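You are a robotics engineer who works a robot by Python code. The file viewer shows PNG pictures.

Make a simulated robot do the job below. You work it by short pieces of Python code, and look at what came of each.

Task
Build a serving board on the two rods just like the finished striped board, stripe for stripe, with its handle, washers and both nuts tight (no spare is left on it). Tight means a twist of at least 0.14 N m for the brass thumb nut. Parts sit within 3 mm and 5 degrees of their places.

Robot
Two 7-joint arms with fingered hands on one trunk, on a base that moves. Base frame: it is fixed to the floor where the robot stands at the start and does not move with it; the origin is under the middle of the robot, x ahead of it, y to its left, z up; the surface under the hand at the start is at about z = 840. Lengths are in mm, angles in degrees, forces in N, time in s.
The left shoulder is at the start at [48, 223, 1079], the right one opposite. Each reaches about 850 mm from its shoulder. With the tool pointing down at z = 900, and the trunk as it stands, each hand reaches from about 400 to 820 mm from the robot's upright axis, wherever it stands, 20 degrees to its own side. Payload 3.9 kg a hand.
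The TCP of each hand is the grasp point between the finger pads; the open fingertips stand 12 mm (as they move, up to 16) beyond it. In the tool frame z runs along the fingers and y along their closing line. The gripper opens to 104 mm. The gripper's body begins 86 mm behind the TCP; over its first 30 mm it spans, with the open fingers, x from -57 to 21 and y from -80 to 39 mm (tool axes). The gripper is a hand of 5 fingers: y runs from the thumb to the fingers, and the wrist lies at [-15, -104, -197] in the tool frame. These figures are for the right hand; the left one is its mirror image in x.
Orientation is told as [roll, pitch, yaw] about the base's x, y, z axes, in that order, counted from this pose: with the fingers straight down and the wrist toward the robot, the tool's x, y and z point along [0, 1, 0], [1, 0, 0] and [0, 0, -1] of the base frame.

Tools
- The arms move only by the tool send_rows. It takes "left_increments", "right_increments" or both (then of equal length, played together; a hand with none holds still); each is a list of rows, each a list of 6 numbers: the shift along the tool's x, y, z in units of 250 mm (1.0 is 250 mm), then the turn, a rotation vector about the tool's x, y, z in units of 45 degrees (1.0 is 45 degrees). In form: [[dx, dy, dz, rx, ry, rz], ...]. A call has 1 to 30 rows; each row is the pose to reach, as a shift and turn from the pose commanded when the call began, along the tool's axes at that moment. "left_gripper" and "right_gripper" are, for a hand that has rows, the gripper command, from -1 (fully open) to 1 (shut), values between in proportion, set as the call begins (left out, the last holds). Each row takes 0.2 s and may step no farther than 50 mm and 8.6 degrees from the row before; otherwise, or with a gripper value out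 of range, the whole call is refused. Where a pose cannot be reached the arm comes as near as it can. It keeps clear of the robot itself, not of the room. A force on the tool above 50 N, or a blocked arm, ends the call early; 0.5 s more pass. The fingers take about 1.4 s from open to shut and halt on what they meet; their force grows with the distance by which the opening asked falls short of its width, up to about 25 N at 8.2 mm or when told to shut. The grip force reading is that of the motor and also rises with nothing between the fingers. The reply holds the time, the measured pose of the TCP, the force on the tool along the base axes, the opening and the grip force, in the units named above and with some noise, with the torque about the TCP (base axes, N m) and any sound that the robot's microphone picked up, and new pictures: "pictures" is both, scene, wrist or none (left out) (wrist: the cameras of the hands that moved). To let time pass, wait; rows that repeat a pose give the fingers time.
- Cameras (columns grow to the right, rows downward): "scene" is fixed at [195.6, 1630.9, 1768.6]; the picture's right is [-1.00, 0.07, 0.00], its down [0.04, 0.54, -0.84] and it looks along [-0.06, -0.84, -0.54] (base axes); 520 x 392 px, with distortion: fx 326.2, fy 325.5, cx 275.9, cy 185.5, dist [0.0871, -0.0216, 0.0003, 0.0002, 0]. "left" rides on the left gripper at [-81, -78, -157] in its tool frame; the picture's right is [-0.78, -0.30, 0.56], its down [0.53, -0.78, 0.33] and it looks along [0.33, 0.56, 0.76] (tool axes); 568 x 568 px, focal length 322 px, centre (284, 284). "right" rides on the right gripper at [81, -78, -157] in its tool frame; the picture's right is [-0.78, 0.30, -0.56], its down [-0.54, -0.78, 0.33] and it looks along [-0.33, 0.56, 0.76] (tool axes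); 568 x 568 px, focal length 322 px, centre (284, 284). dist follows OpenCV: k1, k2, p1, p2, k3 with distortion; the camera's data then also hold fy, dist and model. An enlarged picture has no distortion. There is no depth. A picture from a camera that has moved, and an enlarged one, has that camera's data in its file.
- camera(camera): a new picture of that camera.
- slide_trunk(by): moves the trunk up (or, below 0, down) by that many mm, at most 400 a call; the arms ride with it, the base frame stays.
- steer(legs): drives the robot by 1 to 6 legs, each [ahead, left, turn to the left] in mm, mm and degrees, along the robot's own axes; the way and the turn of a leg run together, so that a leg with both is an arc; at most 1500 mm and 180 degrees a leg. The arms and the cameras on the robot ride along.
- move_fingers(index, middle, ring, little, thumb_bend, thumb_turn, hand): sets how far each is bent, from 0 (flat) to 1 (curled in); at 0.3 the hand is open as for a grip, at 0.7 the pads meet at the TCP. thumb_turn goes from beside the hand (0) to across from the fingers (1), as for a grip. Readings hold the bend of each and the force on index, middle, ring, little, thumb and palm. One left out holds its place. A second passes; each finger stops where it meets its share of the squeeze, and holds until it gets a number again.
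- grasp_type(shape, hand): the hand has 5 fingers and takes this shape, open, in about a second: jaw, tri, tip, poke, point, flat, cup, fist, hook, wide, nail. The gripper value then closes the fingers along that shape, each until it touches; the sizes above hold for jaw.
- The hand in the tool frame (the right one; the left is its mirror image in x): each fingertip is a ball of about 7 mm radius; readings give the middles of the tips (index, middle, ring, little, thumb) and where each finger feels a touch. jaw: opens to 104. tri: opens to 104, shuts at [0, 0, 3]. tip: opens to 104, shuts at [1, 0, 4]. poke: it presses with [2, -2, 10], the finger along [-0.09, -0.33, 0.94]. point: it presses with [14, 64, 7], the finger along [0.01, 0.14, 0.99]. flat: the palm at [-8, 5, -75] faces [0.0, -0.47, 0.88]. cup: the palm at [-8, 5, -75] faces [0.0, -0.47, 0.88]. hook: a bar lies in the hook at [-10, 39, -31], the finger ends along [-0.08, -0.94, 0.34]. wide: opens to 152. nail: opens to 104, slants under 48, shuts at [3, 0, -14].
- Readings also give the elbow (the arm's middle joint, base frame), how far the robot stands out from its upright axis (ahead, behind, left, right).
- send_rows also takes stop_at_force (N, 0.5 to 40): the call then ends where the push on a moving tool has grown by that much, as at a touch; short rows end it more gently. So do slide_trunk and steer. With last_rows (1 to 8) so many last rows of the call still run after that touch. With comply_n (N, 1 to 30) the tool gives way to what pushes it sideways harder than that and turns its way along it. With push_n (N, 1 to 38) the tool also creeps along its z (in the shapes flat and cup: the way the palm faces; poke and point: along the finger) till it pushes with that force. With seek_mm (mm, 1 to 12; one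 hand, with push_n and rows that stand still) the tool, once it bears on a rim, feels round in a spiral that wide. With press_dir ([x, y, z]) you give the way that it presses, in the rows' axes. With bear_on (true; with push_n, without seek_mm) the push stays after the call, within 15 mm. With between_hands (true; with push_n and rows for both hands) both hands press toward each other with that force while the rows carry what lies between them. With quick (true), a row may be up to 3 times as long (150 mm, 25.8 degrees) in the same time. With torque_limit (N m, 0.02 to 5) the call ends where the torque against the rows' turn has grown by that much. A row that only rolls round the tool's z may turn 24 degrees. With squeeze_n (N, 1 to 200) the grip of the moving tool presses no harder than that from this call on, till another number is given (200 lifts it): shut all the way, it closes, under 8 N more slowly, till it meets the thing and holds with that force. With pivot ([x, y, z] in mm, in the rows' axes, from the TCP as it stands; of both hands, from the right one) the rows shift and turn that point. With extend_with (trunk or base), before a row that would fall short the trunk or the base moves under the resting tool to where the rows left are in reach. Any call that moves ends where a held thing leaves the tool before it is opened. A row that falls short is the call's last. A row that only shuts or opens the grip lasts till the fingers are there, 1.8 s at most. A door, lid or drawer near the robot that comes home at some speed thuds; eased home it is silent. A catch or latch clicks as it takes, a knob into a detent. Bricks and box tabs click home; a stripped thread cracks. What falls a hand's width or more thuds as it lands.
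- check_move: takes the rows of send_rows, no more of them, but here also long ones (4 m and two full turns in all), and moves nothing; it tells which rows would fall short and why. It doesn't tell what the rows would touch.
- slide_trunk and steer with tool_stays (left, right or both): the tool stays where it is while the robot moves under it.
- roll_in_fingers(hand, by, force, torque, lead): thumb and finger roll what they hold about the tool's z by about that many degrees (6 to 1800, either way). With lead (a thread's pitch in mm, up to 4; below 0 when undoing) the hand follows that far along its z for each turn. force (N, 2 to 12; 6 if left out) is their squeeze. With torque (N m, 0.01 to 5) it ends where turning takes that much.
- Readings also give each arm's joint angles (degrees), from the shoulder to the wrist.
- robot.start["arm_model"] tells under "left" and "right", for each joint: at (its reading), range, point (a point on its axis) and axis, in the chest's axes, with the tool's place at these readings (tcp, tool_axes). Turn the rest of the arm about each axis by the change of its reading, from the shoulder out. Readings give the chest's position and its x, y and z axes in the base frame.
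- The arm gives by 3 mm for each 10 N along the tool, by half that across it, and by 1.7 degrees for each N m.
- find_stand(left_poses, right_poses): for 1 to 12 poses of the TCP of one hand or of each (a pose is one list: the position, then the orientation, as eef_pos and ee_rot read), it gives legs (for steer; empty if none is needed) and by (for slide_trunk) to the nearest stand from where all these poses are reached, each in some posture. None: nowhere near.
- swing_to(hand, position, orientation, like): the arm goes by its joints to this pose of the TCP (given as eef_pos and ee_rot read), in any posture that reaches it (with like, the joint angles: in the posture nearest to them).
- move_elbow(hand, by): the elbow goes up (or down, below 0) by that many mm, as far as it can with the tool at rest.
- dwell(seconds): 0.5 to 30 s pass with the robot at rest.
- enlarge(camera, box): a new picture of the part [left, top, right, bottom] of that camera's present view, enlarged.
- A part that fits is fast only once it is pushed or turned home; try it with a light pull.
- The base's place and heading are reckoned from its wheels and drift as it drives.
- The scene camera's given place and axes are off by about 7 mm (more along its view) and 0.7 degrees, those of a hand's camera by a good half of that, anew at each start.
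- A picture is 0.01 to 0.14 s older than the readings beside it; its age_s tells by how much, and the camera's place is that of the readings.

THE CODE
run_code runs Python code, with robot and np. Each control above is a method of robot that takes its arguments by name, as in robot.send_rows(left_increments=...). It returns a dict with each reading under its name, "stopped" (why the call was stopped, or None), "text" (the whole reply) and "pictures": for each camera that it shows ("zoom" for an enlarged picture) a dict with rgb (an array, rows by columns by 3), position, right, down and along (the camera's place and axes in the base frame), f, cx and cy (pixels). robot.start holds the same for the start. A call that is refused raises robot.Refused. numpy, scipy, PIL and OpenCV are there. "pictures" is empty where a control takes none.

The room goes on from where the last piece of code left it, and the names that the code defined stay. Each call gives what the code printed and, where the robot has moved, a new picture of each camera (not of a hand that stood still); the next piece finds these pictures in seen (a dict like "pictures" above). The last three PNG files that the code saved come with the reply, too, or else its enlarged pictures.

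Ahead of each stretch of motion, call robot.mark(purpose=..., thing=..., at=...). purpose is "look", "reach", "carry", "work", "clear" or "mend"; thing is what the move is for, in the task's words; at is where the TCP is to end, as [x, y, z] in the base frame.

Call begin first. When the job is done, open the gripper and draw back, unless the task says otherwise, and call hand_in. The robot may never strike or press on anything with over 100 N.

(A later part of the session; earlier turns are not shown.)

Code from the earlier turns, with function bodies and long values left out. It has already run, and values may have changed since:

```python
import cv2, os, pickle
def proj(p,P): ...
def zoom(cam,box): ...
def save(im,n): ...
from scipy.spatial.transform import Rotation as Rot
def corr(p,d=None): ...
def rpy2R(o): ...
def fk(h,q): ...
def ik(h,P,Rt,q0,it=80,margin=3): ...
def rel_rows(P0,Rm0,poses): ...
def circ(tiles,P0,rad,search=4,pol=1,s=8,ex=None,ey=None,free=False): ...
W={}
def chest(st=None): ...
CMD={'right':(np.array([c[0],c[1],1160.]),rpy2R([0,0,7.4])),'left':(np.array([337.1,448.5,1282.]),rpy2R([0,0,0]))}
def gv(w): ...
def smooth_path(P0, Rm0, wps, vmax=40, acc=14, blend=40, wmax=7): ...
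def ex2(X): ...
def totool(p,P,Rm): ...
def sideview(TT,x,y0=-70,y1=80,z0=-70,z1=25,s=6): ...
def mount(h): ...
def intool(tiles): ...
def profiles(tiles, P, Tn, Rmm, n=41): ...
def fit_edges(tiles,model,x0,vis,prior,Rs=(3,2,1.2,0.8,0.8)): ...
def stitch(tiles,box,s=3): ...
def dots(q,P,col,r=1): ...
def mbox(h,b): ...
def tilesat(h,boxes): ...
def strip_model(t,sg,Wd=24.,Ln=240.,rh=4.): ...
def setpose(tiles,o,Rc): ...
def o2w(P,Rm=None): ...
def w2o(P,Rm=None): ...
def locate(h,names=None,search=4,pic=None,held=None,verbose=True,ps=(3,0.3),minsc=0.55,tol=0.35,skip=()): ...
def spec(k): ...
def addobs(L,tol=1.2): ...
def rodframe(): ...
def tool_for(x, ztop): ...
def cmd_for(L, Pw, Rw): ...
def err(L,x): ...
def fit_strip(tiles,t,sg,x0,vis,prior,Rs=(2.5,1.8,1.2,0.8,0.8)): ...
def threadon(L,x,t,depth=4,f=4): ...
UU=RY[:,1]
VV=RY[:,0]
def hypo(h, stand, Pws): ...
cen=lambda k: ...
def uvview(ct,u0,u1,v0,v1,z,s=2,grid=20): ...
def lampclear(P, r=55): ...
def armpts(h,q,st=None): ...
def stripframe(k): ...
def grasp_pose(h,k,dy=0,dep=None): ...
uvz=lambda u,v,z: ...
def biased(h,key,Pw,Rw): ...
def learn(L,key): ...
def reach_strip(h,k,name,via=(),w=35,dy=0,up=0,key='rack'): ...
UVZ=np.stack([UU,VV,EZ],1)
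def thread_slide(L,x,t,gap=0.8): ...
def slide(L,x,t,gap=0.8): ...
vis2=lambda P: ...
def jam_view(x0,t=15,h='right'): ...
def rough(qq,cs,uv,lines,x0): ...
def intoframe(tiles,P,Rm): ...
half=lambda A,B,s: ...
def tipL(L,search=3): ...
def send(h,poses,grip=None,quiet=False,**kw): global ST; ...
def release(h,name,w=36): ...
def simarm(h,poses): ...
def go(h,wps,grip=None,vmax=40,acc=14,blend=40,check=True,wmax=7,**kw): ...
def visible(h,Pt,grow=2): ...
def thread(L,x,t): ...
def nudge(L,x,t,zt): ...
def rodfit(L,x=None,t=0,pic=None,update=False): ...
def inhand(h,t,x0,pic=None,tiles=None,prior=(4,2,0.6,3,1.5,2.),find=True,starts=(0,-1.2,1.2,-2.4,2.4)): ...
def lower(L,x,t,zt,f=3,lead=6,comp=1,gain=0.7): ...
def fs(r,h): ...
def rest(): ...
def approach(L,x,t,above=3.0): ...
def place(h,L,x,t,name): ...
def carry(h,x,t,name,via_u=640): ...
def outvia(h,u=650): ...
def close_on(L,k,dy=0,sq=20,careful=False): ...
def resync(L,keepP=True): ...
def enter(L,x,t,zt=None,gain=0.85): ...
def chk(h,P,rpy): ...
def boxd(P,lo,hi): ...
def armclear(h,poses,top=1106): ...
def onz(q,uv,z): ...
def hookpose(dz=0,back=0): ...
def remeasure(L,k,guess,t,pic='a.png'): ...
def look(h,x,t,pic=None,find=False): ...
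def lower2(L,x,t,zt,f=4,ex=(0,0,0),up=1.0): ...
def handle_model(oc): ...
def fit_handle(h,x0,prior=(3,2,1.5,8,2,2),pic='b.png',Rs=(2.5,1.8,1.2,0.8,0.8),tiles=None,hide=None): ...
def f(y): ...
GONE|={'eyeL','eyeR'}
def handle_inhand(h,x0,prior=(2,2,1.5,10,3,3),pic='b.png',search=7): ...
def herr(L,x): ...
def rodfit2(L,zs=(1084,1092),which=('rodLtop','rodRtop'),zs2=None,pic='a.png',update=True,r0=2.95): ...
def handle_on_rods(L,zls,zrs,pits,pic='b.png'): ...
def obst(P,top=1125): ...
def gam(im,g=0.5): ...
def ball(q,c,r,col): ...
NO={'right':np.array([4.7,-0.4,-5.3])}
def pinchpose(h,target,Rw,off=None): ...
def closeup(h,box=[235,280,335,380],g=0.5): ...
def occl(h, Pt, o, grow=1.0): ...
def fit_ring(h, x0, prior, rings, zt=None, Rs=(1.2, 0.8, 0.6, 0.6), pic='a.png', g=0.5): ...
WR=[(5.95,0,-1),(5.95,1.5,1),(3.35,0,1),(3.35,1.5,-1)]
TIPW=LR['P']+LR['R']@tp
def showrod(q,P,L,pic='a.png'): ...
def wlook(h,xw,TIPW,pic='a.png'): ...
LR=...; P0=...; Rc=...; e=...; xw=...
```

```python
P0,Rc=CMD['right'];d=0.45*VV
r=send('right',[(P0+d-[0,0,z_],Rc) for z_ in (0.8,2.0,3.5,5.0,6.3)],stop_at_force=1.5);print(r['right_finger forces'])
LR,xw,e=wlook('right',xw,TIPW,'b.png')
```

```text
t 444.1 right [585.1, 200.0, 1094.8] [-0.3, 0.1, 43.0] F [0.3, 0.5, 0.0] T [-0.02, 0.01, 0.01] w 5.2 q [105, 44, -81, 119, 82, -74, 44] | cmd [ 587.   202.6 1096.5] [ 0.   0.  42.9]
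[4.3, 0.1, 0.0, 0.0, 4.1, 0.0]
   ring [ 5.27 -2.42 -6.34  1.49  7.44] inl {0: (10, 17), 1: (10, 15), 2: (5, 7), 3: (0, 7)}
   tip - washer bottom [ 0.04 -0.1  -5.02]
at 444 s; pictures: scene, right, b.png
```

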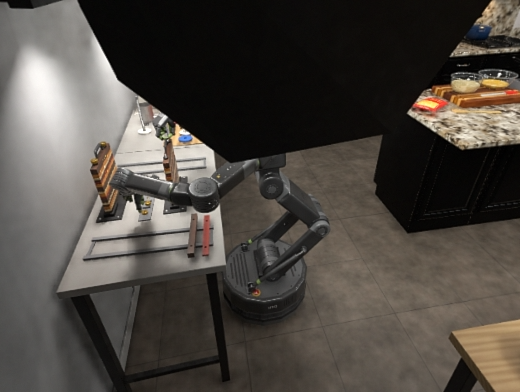

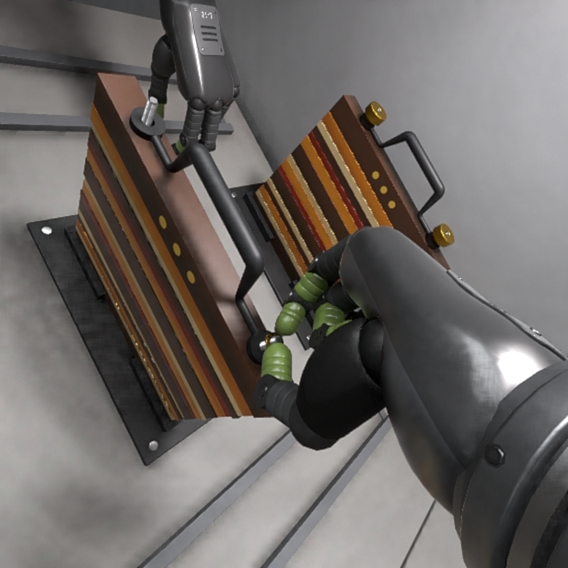

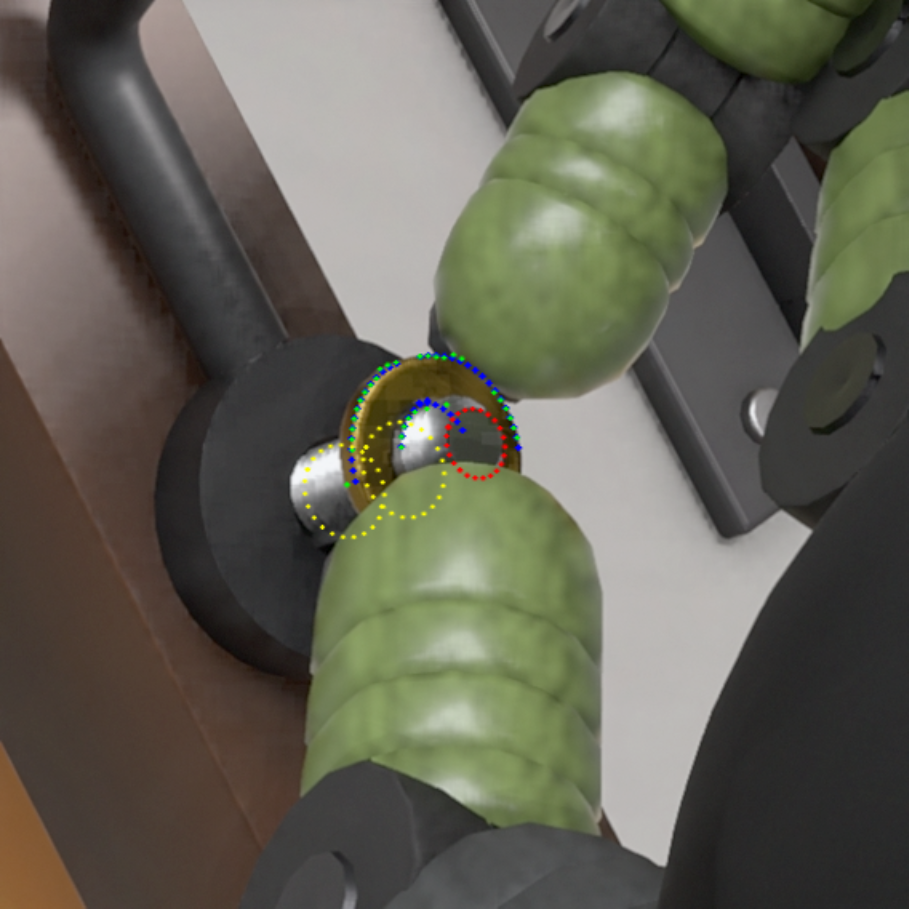

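```python
robot.mark(purpose='clear',thing='washer',at=w2o(uvz(545,-60,1075)).round(1).tolist())
P0,Rc=CMD['right'];r=send('right',[(P0,Rc)],grip=gv(22));zt=closeup('right',[215,295,325,405],0.7);save(zt['rgb'],'a.png')
def camat(h,P,Rm):
    t,Rk=mount(h);Rc_=Rm@Rk;return dict(position=P+Rm@t,right=Rc_[:,0],down=Rc_[:,1],along=Rc_[:,2],f=321.9,cx=284,cy=284)
for P,rpy in ((uvz(545,-60,1075),[0,-22,68]),(uvz(560,-40,1090),[0,-20,70]),(uvz(560,-40,1070),[0,-28,65])):
    q=camat('right',P,rpy2R(rpy));print((q['position']@UVZ).round(),proj(q,np.array([W['rodRtop'],W['rodLtop'],W['screwNR'],W['screwNL']])).round().tolist())
    wps=[(P0+[0,0,35],Rc),(w2o(P),rpy2R(rpy))];ps=smooth_path(P0,Rc,wps,35,9,25,6);print(len(ps),armclear('right',ps,1125)[-1].round(),robot.check_move(right_increments=rel_rows(P0,Rc,ps))['text'].split('\n')[0])
```

```text
t 445.8 right [585.1, 199.9, 1094.8] [-0.3, 0.1, 43.0] F [0.0, 0.6, -0.2] T [-0.03, -0.01, 0.03] w 21.3 q [105, 44, -81, 119, 82, -74, 44] | cmd [ 587.   202.6 1096.5] [ 0.   0.  42.9]
[ 408. -133. 1192.] [[283.0, 167.0], [240.0, 90.0], [145.0, 349.0], [128.0, 203.0]]
11 [   0.    0.  331.  331.  287.  208. -354. 1176.   87.   93.  -75.  124.  129.  -47.  -40.] every row is in reach
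[ 427. -114. 1212.] [[277.0, 185.0], [240.0, 100.0], [136.0, 363.0], [129.0, 210.0]]
11 [   0.    0.  310.  310.  266.  247. -351. 1174.   88.   86.  -71.  122.  125.  -51.  -33.] every row is in reach
[ 413. -116. 1173.] [[263.0, 177.0], [211.0, 101.0], [117.0, 383.0], [91.0, 223.0]]
11 [   0.    0.  314.  314.  267.  211. -354. 1175.   84.   93.  -77.  126.  130.  -36.  -41.] every row is in reach
at 446 s; pictures: scene, right, a.png
```

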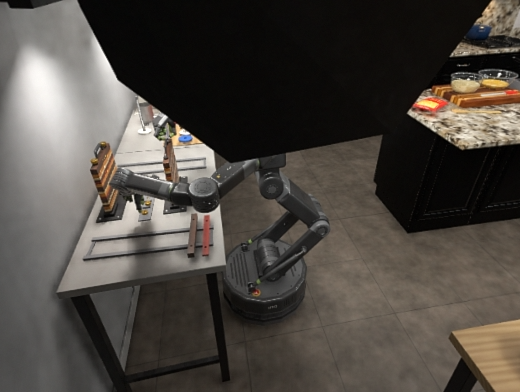

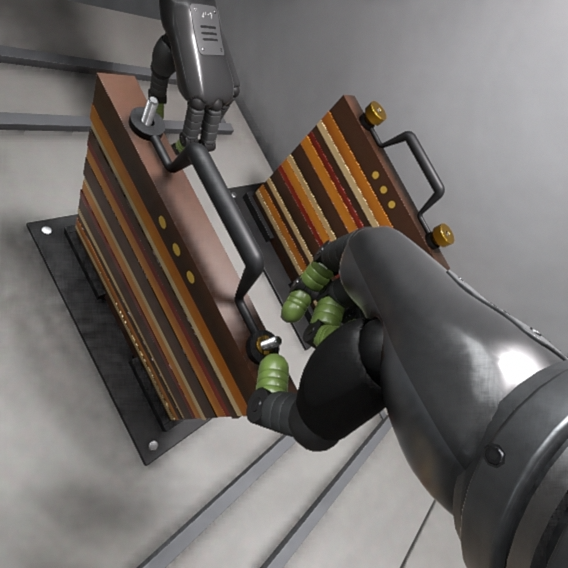

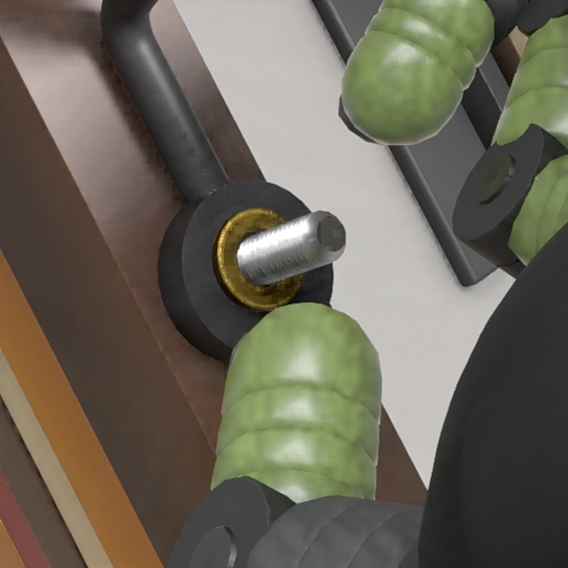

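```python
robot.mark(purpose='reach',thing='washer',at=w2o(W['washer2']).round(1).tolist())
ST=robot.grasp_type(shape='nail',hand='left')
P0,Rc=CMD['left'];r=send('left',[(P0,Rc)],grip=gv(20));print(r['left_fingertips'],r['left_bend'])
LL=locate('left');LR=locate('right')
q=setpose([LR['p']],LR['o'],LR['Rc'])[0];uv=proj(q,LL['P']+LL['R']@[0,-25,-25]);print(uv)
zr=setpose([zoom('right',[uv[0]-47,uv[1]-47,uv[0]+47,uv[1]+47])],LR['o'],LR['Rc'])[0]
zl=setpose([zoom('left',[215,290,365,440])],LL['o'],LL['Rc'])[0]
save(np.hstack([gam(zr['rgb'],0.6),gam(zl['rgb'],0.6)]),'a.png')
```

```text
t 449.1 left [666.0, 492.5, 931.6] [-0.1, -0.4, -74.8] F [-0.8, -0.6, 0.7] T [0.02, 0.0, 0.05] w 19.7 q [77, 42, -71, 73, 108, -73, -58] | cmd [667.  492.9 935. ] [  0.   0. -75.]
[[-2.6, 16.7, -14.3], [8.6, -4.7, -48.0], [24.9, -6.7, -54.3], [36.4, -8.6, -62.2], [-3.3, -16.9, -14.8]] [0.72, 0.93, 0.95, 0.96, 0.5, 1.0]
left located: tool [663.11 490.34 932.14] [  0.01  -0.38 -74.92] shift [-1.03 -1.7  -0.55] [-0.12  0.05 -0.13] n 6 sd [0.39 0.2  0.38 0.05 0.07 0.04] rms 0.14 out []
right located: tool [ 586.85  200.02 1094.23] [-0.23  0.11 42.96] shift [-0.7  -0.71 -1.15] [-0.01  0.    0.  ] n 2 sd [0.57 0.61 0.3  0.07 0.08 0.05] rms 0.0 out []
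[163.99795418  98.17902584]
at 449 s; pictures: scene, left, a.png
```

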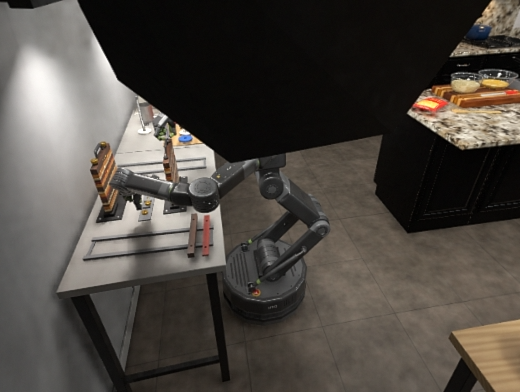

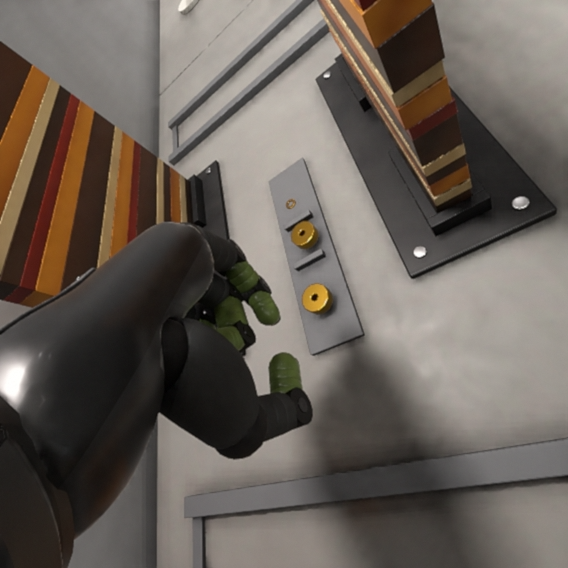

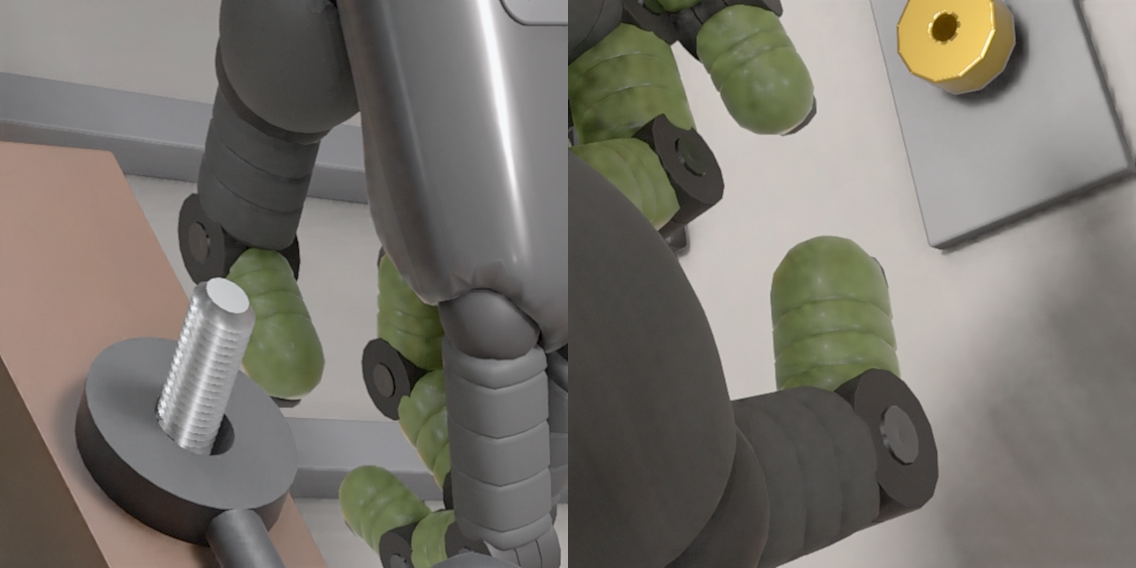

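```python
def tri2(qs,uvs):
    A=0;b=0;ds=[]
    for q,uv in zip(qs,uvs):
        d=q['along']+q['right']*(uv[0]-q['cx'])/q['f']+q['down']*(uv[1]-q['cy'])/q['f'];d/=np.linalg.norm(d);M=np.eye(3)-np.outer(d,d);A=A+M;b=b+M@q['position'];ds.append((q['position'],d))
    P=np.linalg.solve(A,b);return P,[round(float(np.linalg.norm(np.cross(P-o,d))),2) for o,d in ds]
for n_,a,b in (('cap',(198,241),(902-568,435)),('thumb tip',(283,355),(828-568,292)),('index tip',(373,498),(768-568,90))):
    P,e_=tri2([zr,zl],[a,b]);print(n_,(LL['R'].T@(P-LL['P'])).round(1),e_)
def Rl(psi,lean=0,pit=0): return rpy2R([0,0,7.9-psi])@Rot.from_euler('yx',[lean,pit],degrees=True).as_matrix()
P0,Rc=CMD['left']
for psi,lean in ((115,0),(122,0),(128,0),(128,6),(132,8)):
    Rw=Rl(psi,lean);Pw=W['washer2']-Rw@[-3,0,-6.5]
    ps=smooth_path(P0,Rc,[(w2o(Pw+[0,0,70]),Rw),(w2o(Pw),Rw)],35,9,30,6);A=armclear('left',ps,1125)
    print(psi,lean,'wrist',((Pw+Rw@[15,-104,-197])@UVZ).round(),A[-1].round(),A[:,1:5].min(0).round(),robot.check_move(left_increments=rel_rows(P0,Rc,ps))['text'].split('\n')[0])
```

```text
cap [ -8.2 -41.7 -18.6] [0.07, 0.07]
thumb tip [ -1.8 -19.1 -13.5] [0.05, 0.05]
index tip [ -2.1  14.1 -12.6] [0.03, 0.03]
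115 0 wrist [ 792.  298. 1036.] [   0.  147.   56.   68.   78.  520.  425. 1081.   75.    4.  -76.   33.  108.  -82.  -92.] [39. 56. 68. 71.] every row is in reach
122 0 wrist [ 802.  290. 1036.] [   0.  180.   36.   58.   90.  522.  392. 1091.   77.   -2.  -76.   22.  108.  -88. -103.] [39. 36. 58. 82.] every row is in reach
128 0 wrist [ 810.  282. 1036.] [   3.  195.   16.   55.  102.  520.  363. 1099.   79.   -7.  -78.   12.  108.  -92. -112.] [39. 16. 50. 90.] every row is in reach
128 6 wrist [ 794.  295. 1037.] [   0.  155.   51.   66.   91.  521.  418. 1083.   76.    3.  -76.   31.  108.  -86. -107.] [39. 51. 66. 85.] every row is in reach
132 8 wrist [ 795.  294. 1037.] [   0.  156.   51.   65.   96.  521.  416. 1083.   76.    2.  -75.   30.  108.  -87. -111.] [39. 51. 65. 90.] every row is in reach
at 449 s; pictures: scene
```

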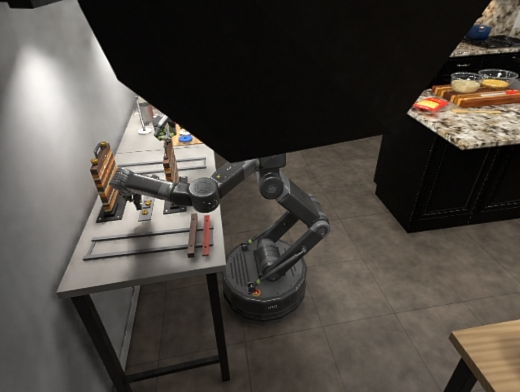

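```python
def send2(pl,pr,**kw):
    global ST
    n=max(len(pl),len(pr));pl=pl+[pl[-1]]*(n-len(pl));pr=pr+[pr[-1]]*(n-len(pr))
    a=dict(left_increments=rel_rows(*CMD['left'],pl),right_increments=rel_rows(*CMD['right'],pr))
    t=robot.check_move(**a)['text'];assert 'fall short' not in t,t
    r=robot.send_rows(**a,**kw);ST=r;assert r['stopped'] is None,r['stopped']
    CMD['left']=pl[-1];CMD['right']=pr[-1]
    for h in ('left','right'):print(h,r[h+'_eef_pos'],r[h+'_ee_rot'],'F',r[h+'_wrist_force'],'q',np.round(r[h+'_joint angles']).astype(int).tolist(),'elbow',(np.array(r[h+'_elbow'])@UVZ).round())
    return r
NO['left']=np.array([-2.0,-2.0,-5.3])
RW2=Rl(131,8);Pw2,_=pinchpose('left',np.r_[W['washer2'][:2],844.2],RW2)
P0,Rc=CMD['left'];off=LL['P']-o2w(P0);print(off)
mid=uvz(745,262,905)
pl=smooth_path(P0,Rc,[(w2o(mid-off*0.5),RW2)],35,9,30,6)
P0r,Rcr=CMD['right'];PARK=(w2o(uvz(560,-40,1090)),rpy2R([0,-20,70]))
pr=smooth_path(P0r,Rcr,[(P0r+[0,0,38],Rcr),PARK],35,9,25,6)
print(armclear('left',pl,1125)[-1].round())
robot.mark(purpose='reach',thing='washer',at=w2o(Pw2).round(1).tolist())
r=send2(pl,pr)
LL=locate('left',pic='c.png');LR=locate('right')
```

```text
[-3.69589877 -0.97041091 -2.85973497]
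[   0.  109.   62.   62.  126.  525.  463. 1112.   81.   11.  -73.   38.  109.  -93. -107.]
left [703.5, 362.2, 904.1] [8.3, -0.1, -122.9] F [-0.2, -0.1, -0.2] q [80, 11, -71, 39, 107, -93, -107] elbow [ 523.  468. 1110.]
right [558.6, 37.5, 1089.5] [-0.4, -20.0, 69.9] F [0.1, 0.4, -0.3] q [85, 87, -68, 122, 125, -51, -33] elbow [ 242. -350. 1174.]
left located: tool [699.52 361.21 904.12] [   8.27   -0.1  -122.95] shift [-2.41  0.05 -1.56] [-0.11 -0.03 -0.01] n 4 sd [0.33 0.19 0.34 0.06 0.06 0.06] rms 0.12 out []
right located: tool [ 559.05   35.94 1089.6 ] [ -0.4  -20.04  69.91] shift [-0.78 -0.68 -0.77] [ 0.01  0.01 -0.03] n 6 sd [0.5  0.17 0.46 0.04 0.05 0.03] rms 0.05 out [('screwNL', 0.6)]
at 453 s; pictures: scene, right, left, c.png
```

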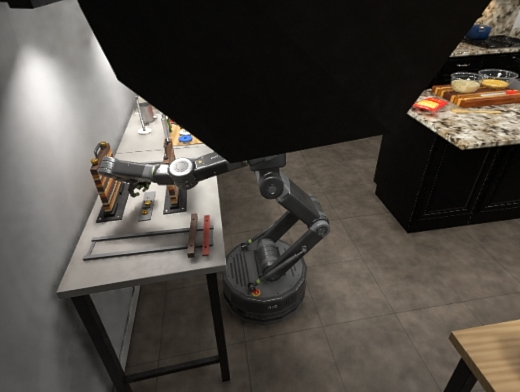

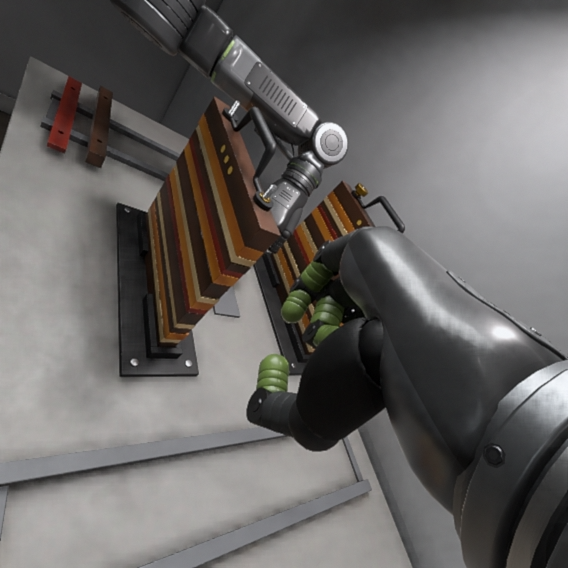

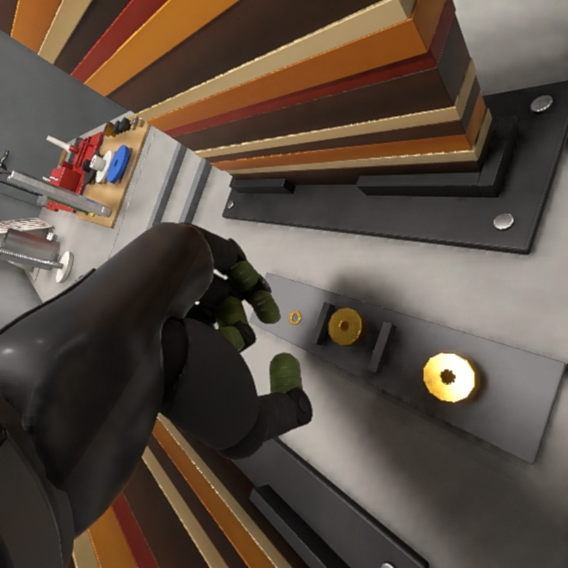

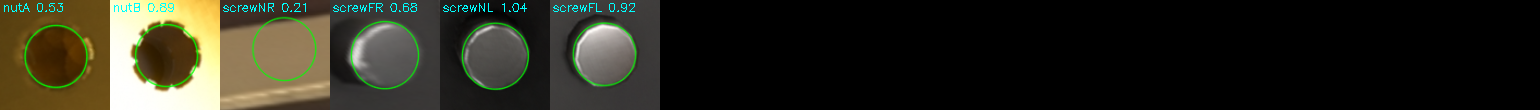

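```python
def armgeo(h,q):
    ch,ca=chest();p,Rm,ax,pt=fk(h,q);return o2w(ch)+0*ch if False else None
ch,ca=chest();qn=np.array(ST['left_joint angles']);p,Rm,ax,pt=fk('left',qn);pt=o2w(ch)+pt@ca.T;ax=ax@ca.T
print((pt@UVZ).round(),(ax@UVZ).round(2))
zr=setpose([zoom('right',[120,0,380,260])],LR['o'],LR['Rc'])[0];zr['rgb']=gam(zr['rgb'],0.7).copy()
wr=pt[5]+ax[5]*((pt[4]-pt[5])@ax[5]);fa=ax[4]*np.sign(ax[4]@(pt[3]-wr));side=ax[5]*np.sign(ax[5]@(zr['position']-wr));upv=np.cross(fa,side)
for s_ in range(0,300,25):dots(zr,wr+fa*s_,(255,0,0),2)
for k_ in (20,30,40):dots(zr,wr+side*k_,(0,255,0),1.5)
zs=zoom('scene',[80,130,230,243]);zs['cam']='scene';zs=corr(zs);zs['rgb']=gam(zs['rgb'],0.7).copy()
for s_ in range(0,300,25):dots(zs,wr+fa*s_,(255,0,0),2)
save(cv2.resize(zr['rgb'],None,fx=1.7,fy=1.7),'a.png');save(cv2.resize(zs['rgb'],None,fx=2,fy=2),'b.png')
# the same at the washer
qw,_=ik('left',ca.T@(w2o(Pw2)-ch),ca.T@RW2,qn);p,Rm,ax2,pt2=fk('left',qw);pt2=o2w(ch)+pt2@ca.T;ax2=ax2@ca.T
wr2=pt2[5]+ax2[5]*((pt2[4]-pt2[5])@ax2[5]);fa2=ax2[4]*np.sign(ax2[4]@(pt2[3]-wr2))
print(qw.round(),(wr2@UVZ).round(),(ax2[5]@UVZ).round(2));print([(s_,round(float(obst(wr2+fa2*s_,1082)[0]))) for s_ in range(0,300,25)])
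```

```text
[[ 204.  347. 1172.]
 [ 204.  417. 1172.]
 [ 298.  436. 1151.]
 [ 523.  461. 1108.]
 [ 619.  436. 1101.]
 [ 804.  348. 1102.]
 [ 787.  319. 1059.]] [[ 0.   -1.   -0.  ]
 [ 0.22 -0.    0.98]
 [-0.96 -0.19  0.21]
 [-0.15 -0.31 -0.94]
 [-0.9   0.43 -0.  ]
 [-0.34 -0.71  0.61]
 [ 0.31  0.53  0.79]]
[  75.    4.  -73.   34.  105.  -86. -109.] [ 792.  295. 1037.] [-0.31 -0.73  0.61]
[(0, 69), (25, 91), (50, 113), (75, 109), (100, 90), (125, 73), (150, 63), (175, 61), (200, 69), (225, 81), (250, 95), (275, 112)]
at 453 s; pictures: a.png, b.png
```

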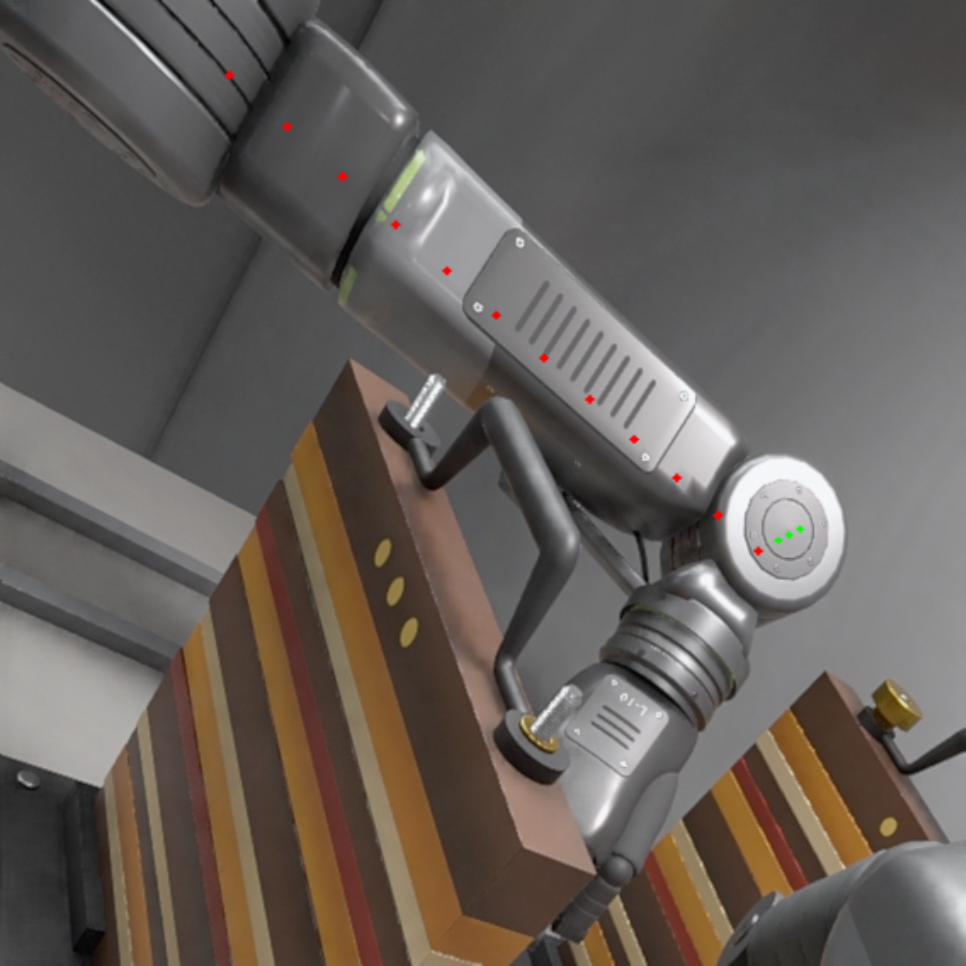

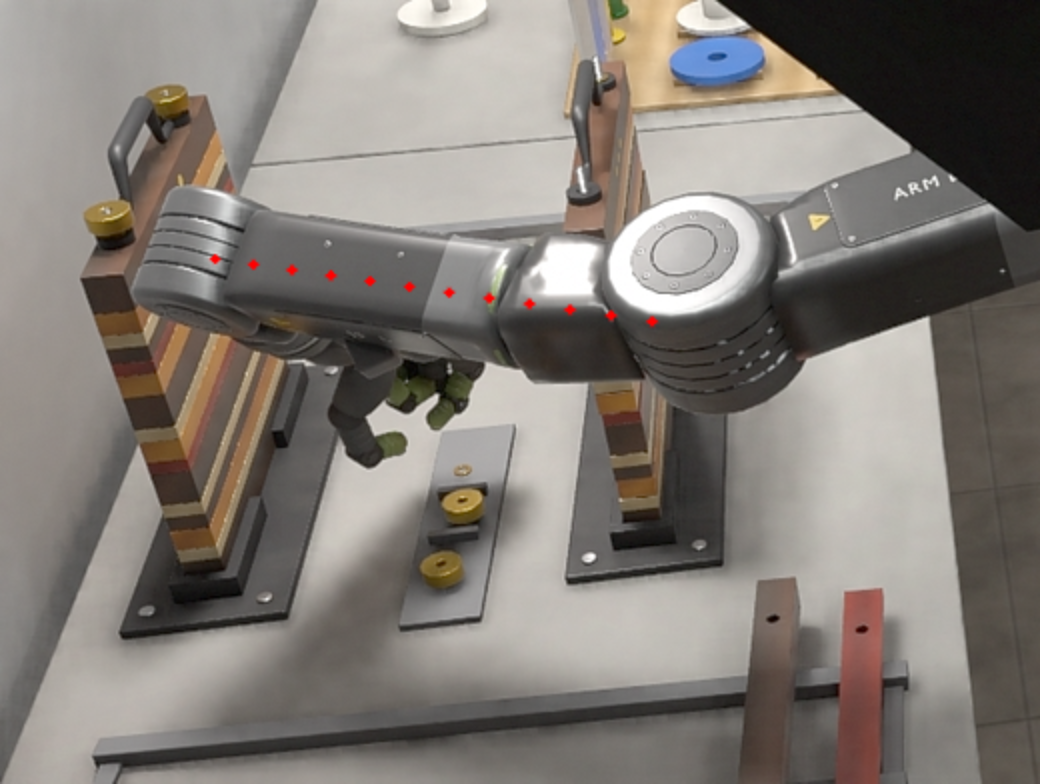

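```python
tg=cmd_for(LL,Pw2+[0,0,12],RW2)
r=go('left',[(tg[0]+[0,0,26]+8*VV,tg[1]),tg],vmax=18,acc=6,blend=20)
LL=locate('left',pic='c.png');print('washer in tool',(LL['R'].T@(W['washer2']-LL['P'])).round(2),'off',((LL['P']-Pw2)@UVZ).round(2),np.array(r['left_elbow'])@UVZ)
zt=closeup('left',[205,285,345,425],0.6);save(zt['rgb'],'a.png')
save(gam(zoom('right',[150,20,350,220])['rgb'],0.7),'b.png')
```

```text
sim: clearance 112 elbow [ 456.  528. 1109.] end [  76.    3.  -73.   32.  106.  -88. -109.] [ 459.  486. 1087.]
t 454.6 left [701.3, 309.2, 851.7] [8.0, -0.1, -122.9] F [-0.6, 0.4, 0.6] T [0.0, 0.01, -0.01] w 19.4 q [77, 4, -74, 34, 107, -87, -108] | cmd [701.5 309.6 853.5] [   7.7    0.1 -123.2]
left located: tool [697.31 307.34 852.38] [   8.     -0.11 -122.95] shift [-2.23 -0.21 -0.37] [ 0.01 -0.   -0.02] n 2 sd [0.33 0.24 0.48 0.08 0.07 0.06] rms 0.01 out []
washer in tool [-3.52 -1.46  6.28] off [ 0.29  0.49 13.15] [ 524.38591032  424.25454276 1086.5       ]
at 455 s; pictures: scene, left, c.png, a.png, b.png
```

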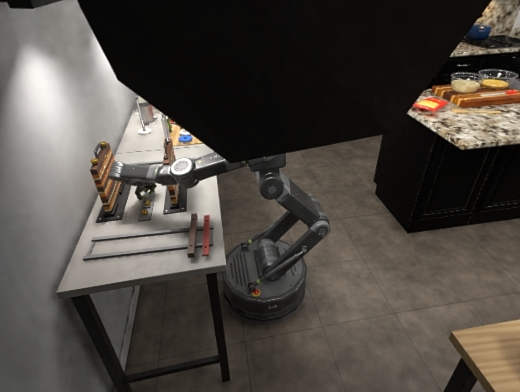

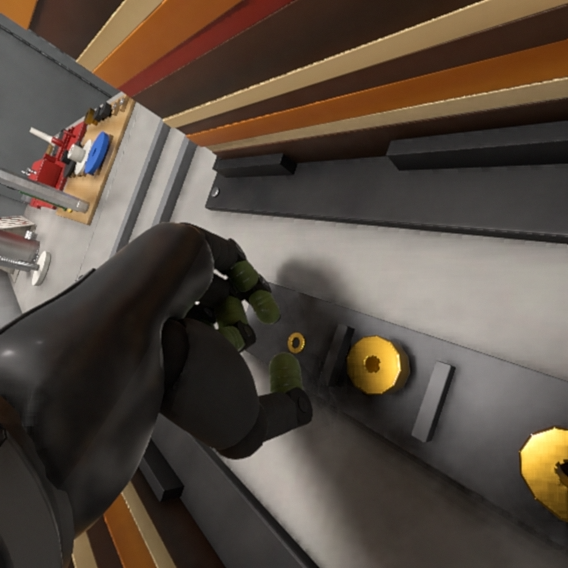

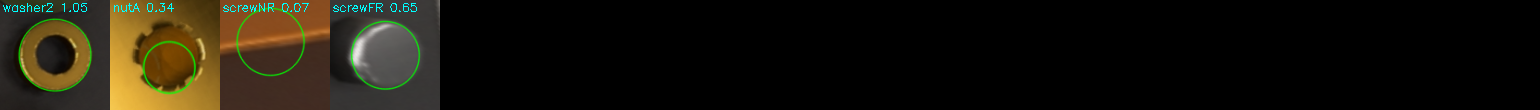

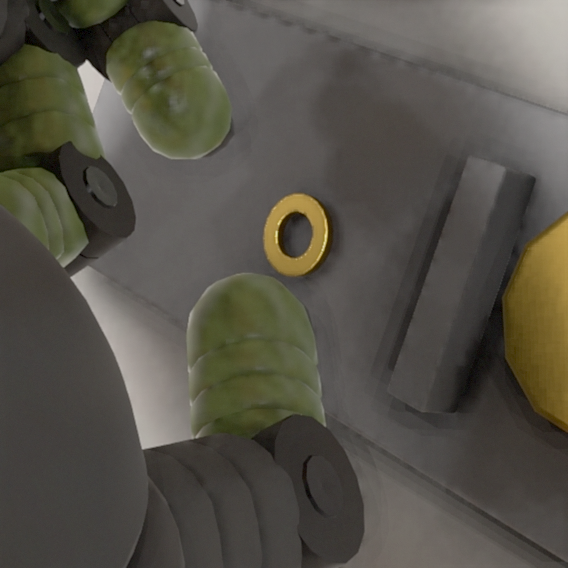

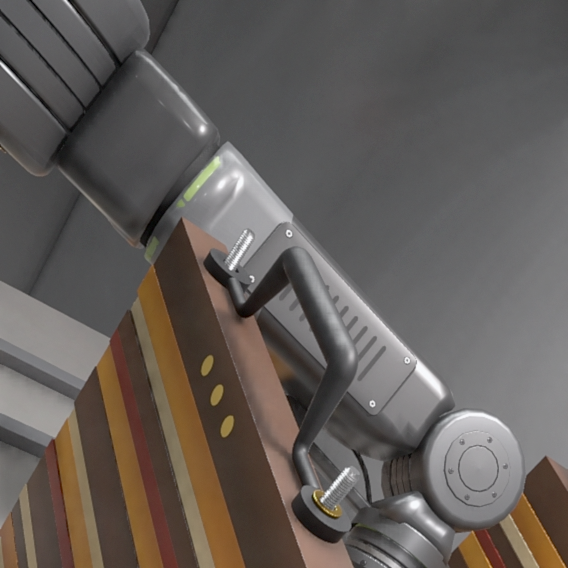

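```python
NO['left']=np.array([-2.7,-2.0,-5.3]);Pw2,_=pinchpose('left',np.r_[W['washer2'][:2],844.2],RW2)
tg=cmd_for(LL,Pw2-RW2[:,2]*3.0,RW2)
r=go('left',[tg],vmax=6,acc=5,check=False,stop_at_force=2.5)
LL=locate('left');print('washer in tool',(LL['R'].T@(W['washer2']-LL['P'])).round(2),'off',((LL['P']-Pw2)@UVZ).round(2))
zt=closeup('left',[215,290,335,410],0.6);save(zt['rgb'],'a.png')
```

```text
t 455.7 left [699.9, 307.5, 841.6] [8.0, -0.1, -122.9] F [-0.2, 0.0, 0.0] T [0.03, 0.02, 0.0] w 19.4 q [76, 3, -74, 32, 107, -86, -109] | cmd [701.5 308.9 843.5] [   7.7    0.2 -123.4]
left located: tool [696.56 306.31 842.1 ] [   7.96   -0.06 -122.94] shift [-2.78  0.77  0.21] [-0.01  0.01  0.01] n 2 sd [0.32 0.25 0.46 0.08 0.07 0.06] rms 0.01 out []
washer in tool [-2.02 -2.71 -3.89] off [-1.12  0.03  2.77]
at 456 s; pictures: scene, left, a.png
```

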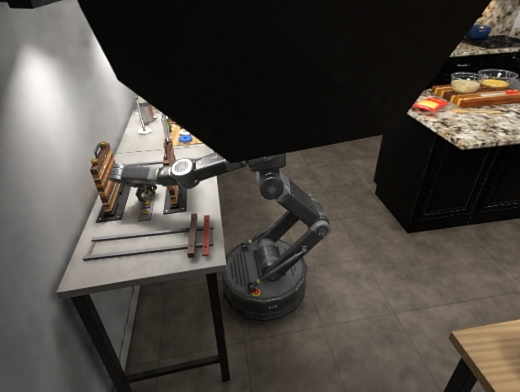

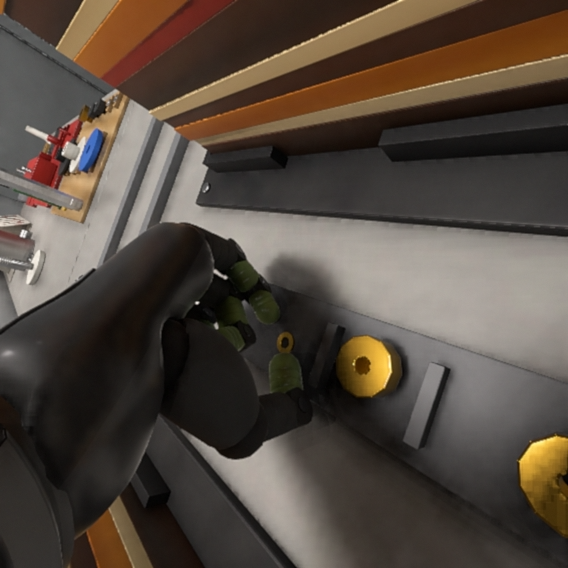

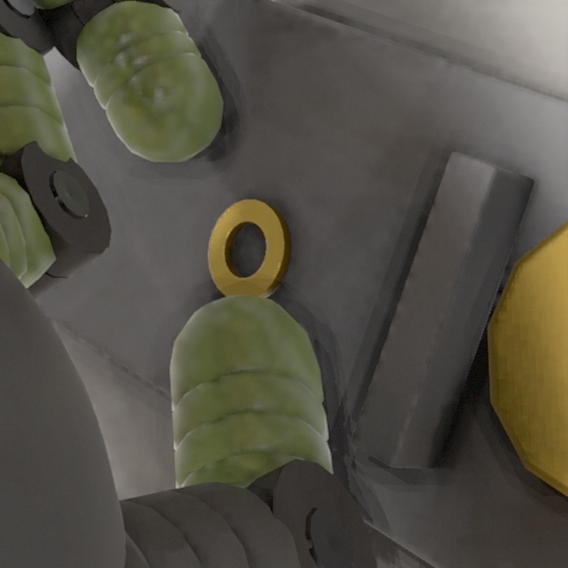

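```python
P0,Rc=CMD['left'];r=send('left',[(P0+0.6*UU,Rc)]*6,push_n=3);print(r['left_finger forces'],r['left_fingertips'],r.get('left_touch'))
zt1=closeup('left',g=0.6);zt=zt1;ff=r['left_finger forces']
if ff[0]+ff[4]>1.5 and all(t is None or t[2]>-9 and abs(t[1])<24 for t in r['left_touch']):
    P0,Rc=CMD['left'];r=send('left',[(P0,Rc)]*6,grip=1,squeeze_n=5,push_n=3);print(r['left_finger forces'],r['left_fingertips'],r.get('left_touch'))
    zt=closeup('left',g=0.6)
save(np.hstack([zt1['rgb'],zt['rgb']]),'a.png')
```

```text
t 457.1 left [700.1, 307.2, 840.3] [8.1, -0.2, -122.9] F [-0.7, 0.4, 2.8] T [-0.03, 0.02, -0.07] w 19.5 q [76, 2, -74, 31, 107, -87, -110] | cmd [701.  307.1 840.1] [   8.1   -0.2 -123. ]
[2.5, 0.0, 0.0, 0.0, 0.0, 0.0] [[-2.7, 16.6, -13.8], [9.5, -4.3, -47.9], [24.9, -6.7, -54.3], [36.4, -8.6, -62.2], [-2.8, -18.1, -14.9]] [[-6.5, 12.4, -7.2], None, None, None, None]
t 459.5 left [700.0, 306.8, 840.8] [8.1, -0.2, -122.9] F [-0.5, -1.2, 3.9] T [0.04, 0.0, 0.04] w 5.6 q [76, 2, -74, 31, 107, -86, -110] | cmd [700.9 306.6 840.6] [   8.1   -0.2 -122.9]
[6.9, 0.0, 0.0, 0.0, 3.8, 0.0] [[-3.6, 7.9, -14.2], [9.2, -2.9, -55.4], [24.6, -5.9, -63.6], [36.9, -6.5, -68.6], [-2.6, -12.8, -14.8]] [[-4.2, 5.7, -7.3], None, None, None, [-2.7, -7.8, -8.4]]
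at 460 s; pictures: scene, left, a.png
```

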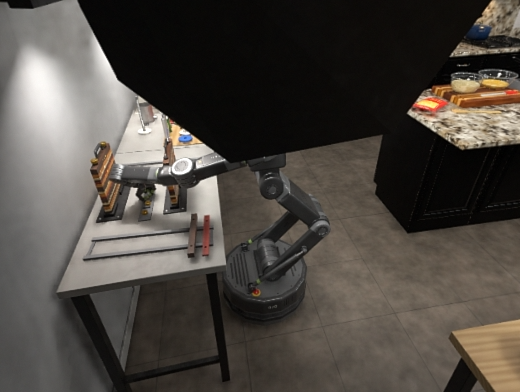

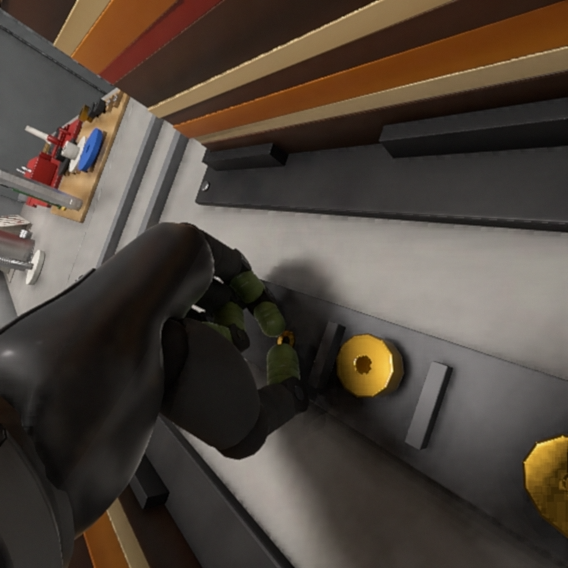

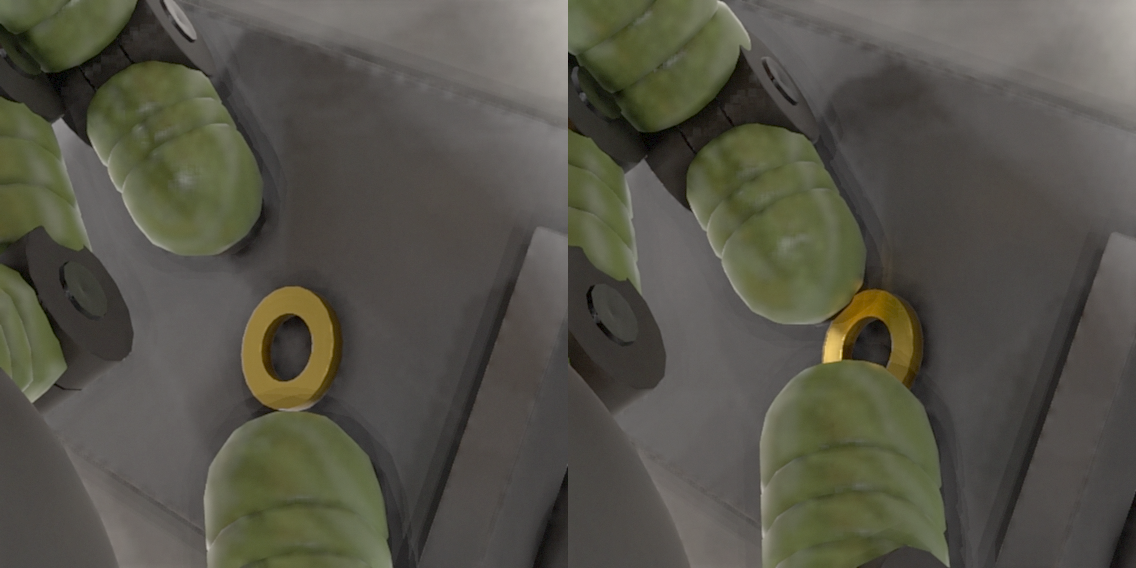

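```python
LL=locate('left',skip=('washer2',));print('washer on tray in tool',(LL['R'].T@(W['washer2']-LL['P'])).round(2));zw=(LL['R'].T@(W['washer2']-LL['P']))[2]
GONE.add('washer2')
robot.mark(purpose='carry',thing='washer',at=w2o(W['rodLtop']).round(1).tolist())
P0,Rc=CMD['left'];r=send('left',[(P0+[0,0,z_],Rc) for z_ in (4,12,20,28)]);print(r['left_finger forces'],r['left_fingertips'],r.get('left_touch'))
zt=closeup('left',[230,295,324,389],0.6)
P,sc,_=circ([zt],np.array([-3.3,-3,zw]),5.95,2,0,ex=np.array([1.,0,0]),ey=np.array([0,1.,0]));print(P,sc)
xw=fit_ring('left',np.r_[P,0,-8],[2,2,0.3,6,6],WR,zt)
```

```text
left located: tool [697.41 305.31 840.06] [   8.1    -0.18 -122.93] shift [-4.18  0.43 -0.36] [ 0.    0.   -0.01] n 1 sd [0.54 2.74 1.38 0.08 0.08 0.08] rms 0.0 out []
washer on tray in tool [-2.97 -3.08 -6.1 ]
t 460.8 left [701.0, 307.4, 866.5] [7.9, -0.1, -123.4] F [-0.1, -0.2, 0.0] T [0.04, -0.01, -0.02] w 4.8 q [77, 4, -73, 35, 106, -88, -107] | cmd [700.9 306.6 868.6] [   8.1   -0.2 -122.9]
[3.8, 0.0, 0.1, 0.1, 3.6, 0.0] [[-4.0, 7.9, -12.7], [8.9, -3.4, -57.2], [25.0, -5.4, -63.6], [36.5, -5.5, -68.9], [-1.6, -13.1, -14.8]] [[-2.1, 3.9, -6.6], None, None, None, [-1.8, -8.0, -8.5]]
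[-3.84578088 -4.7922962  -6.10052515] 0.38186500741810175
   ring [-3.32 -4.16 -6.05  5.34 -5.95] inl {0: (7, 7), 1: (13, 17), 2: (6, 8), 3: (5, 8)}
at 461 s; pictures: scene, left, a.png
```

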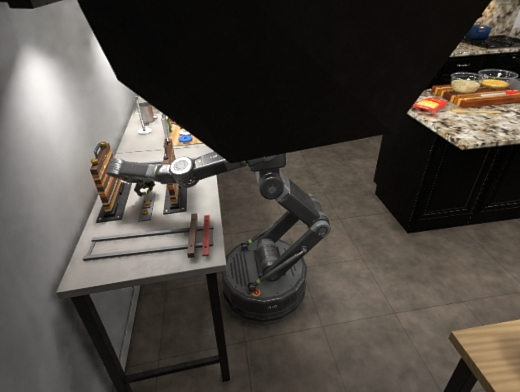

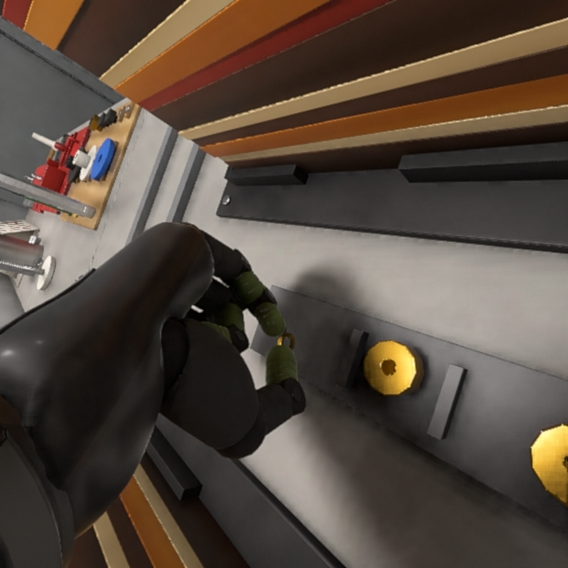

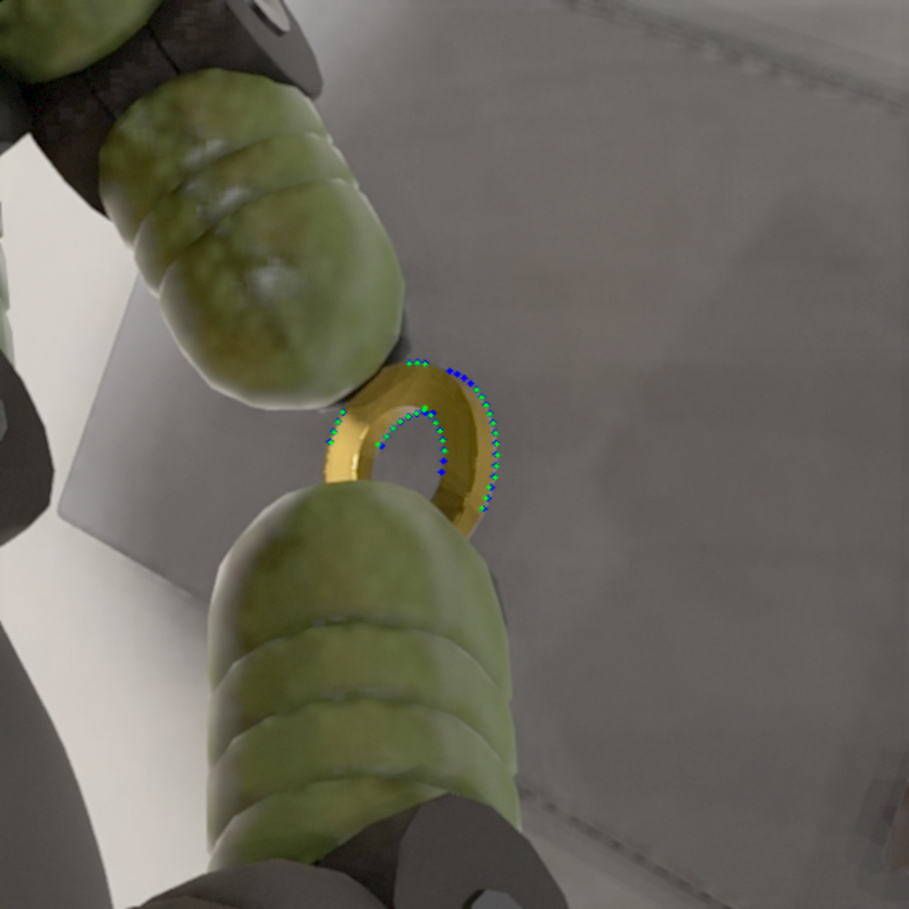

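```python
RL2=rpy2R([0,0,7.9-33])@Rot.from_rotvec(np.radians([-3,6,0])).as_matrix();P0,Rc=CMD['left']
Pw,Rw=pinchpose('left',W['rodLtop']+[0,0,18+1.6],RL2,xw[:3]);tg=w2o(Pw-np.array([-1,1,0]),Rw)
wps=[(w2o(uvz(735,275,925)),Rl(108,6)),(w2o(uvz(722,315,1030)),Rl(68,6)),(w2o(uvz(665,295,1140)),Rl(40,6)),(tg[0]+[0,0,18],tg[1]),tg]
poses=smooth_path(P0,Rc,wps,38,8,35,7);print(len(poses));A=armclear('left',poses,1125);print(A[:,1:5].round().astype(int).T,A[-1].round())
```

```text
20
[[141 127 108 103  86  68  54  43  36  30  24  16   9   9  11  12  10   9   7   7]
 [ 59  68  75  84 101 119 130 132 136 140 146 152 162 179 198 210 214 215 207 203]
 [ 67  70  75  84 101 119 138 141 140 142 146 152 162 179 200 213 216 217 208 203]
 [ 93  89  85  81  78  74  66  57  50  50  56  69  92 121 150 170 180 184 177 173]] [   0.    7.  203.  203.  173.  453.  625. 1224.  103.   43.  -74.  121.   77.  -82.   45.]
at 461 s; pictures: none, as the robot has not moved
```

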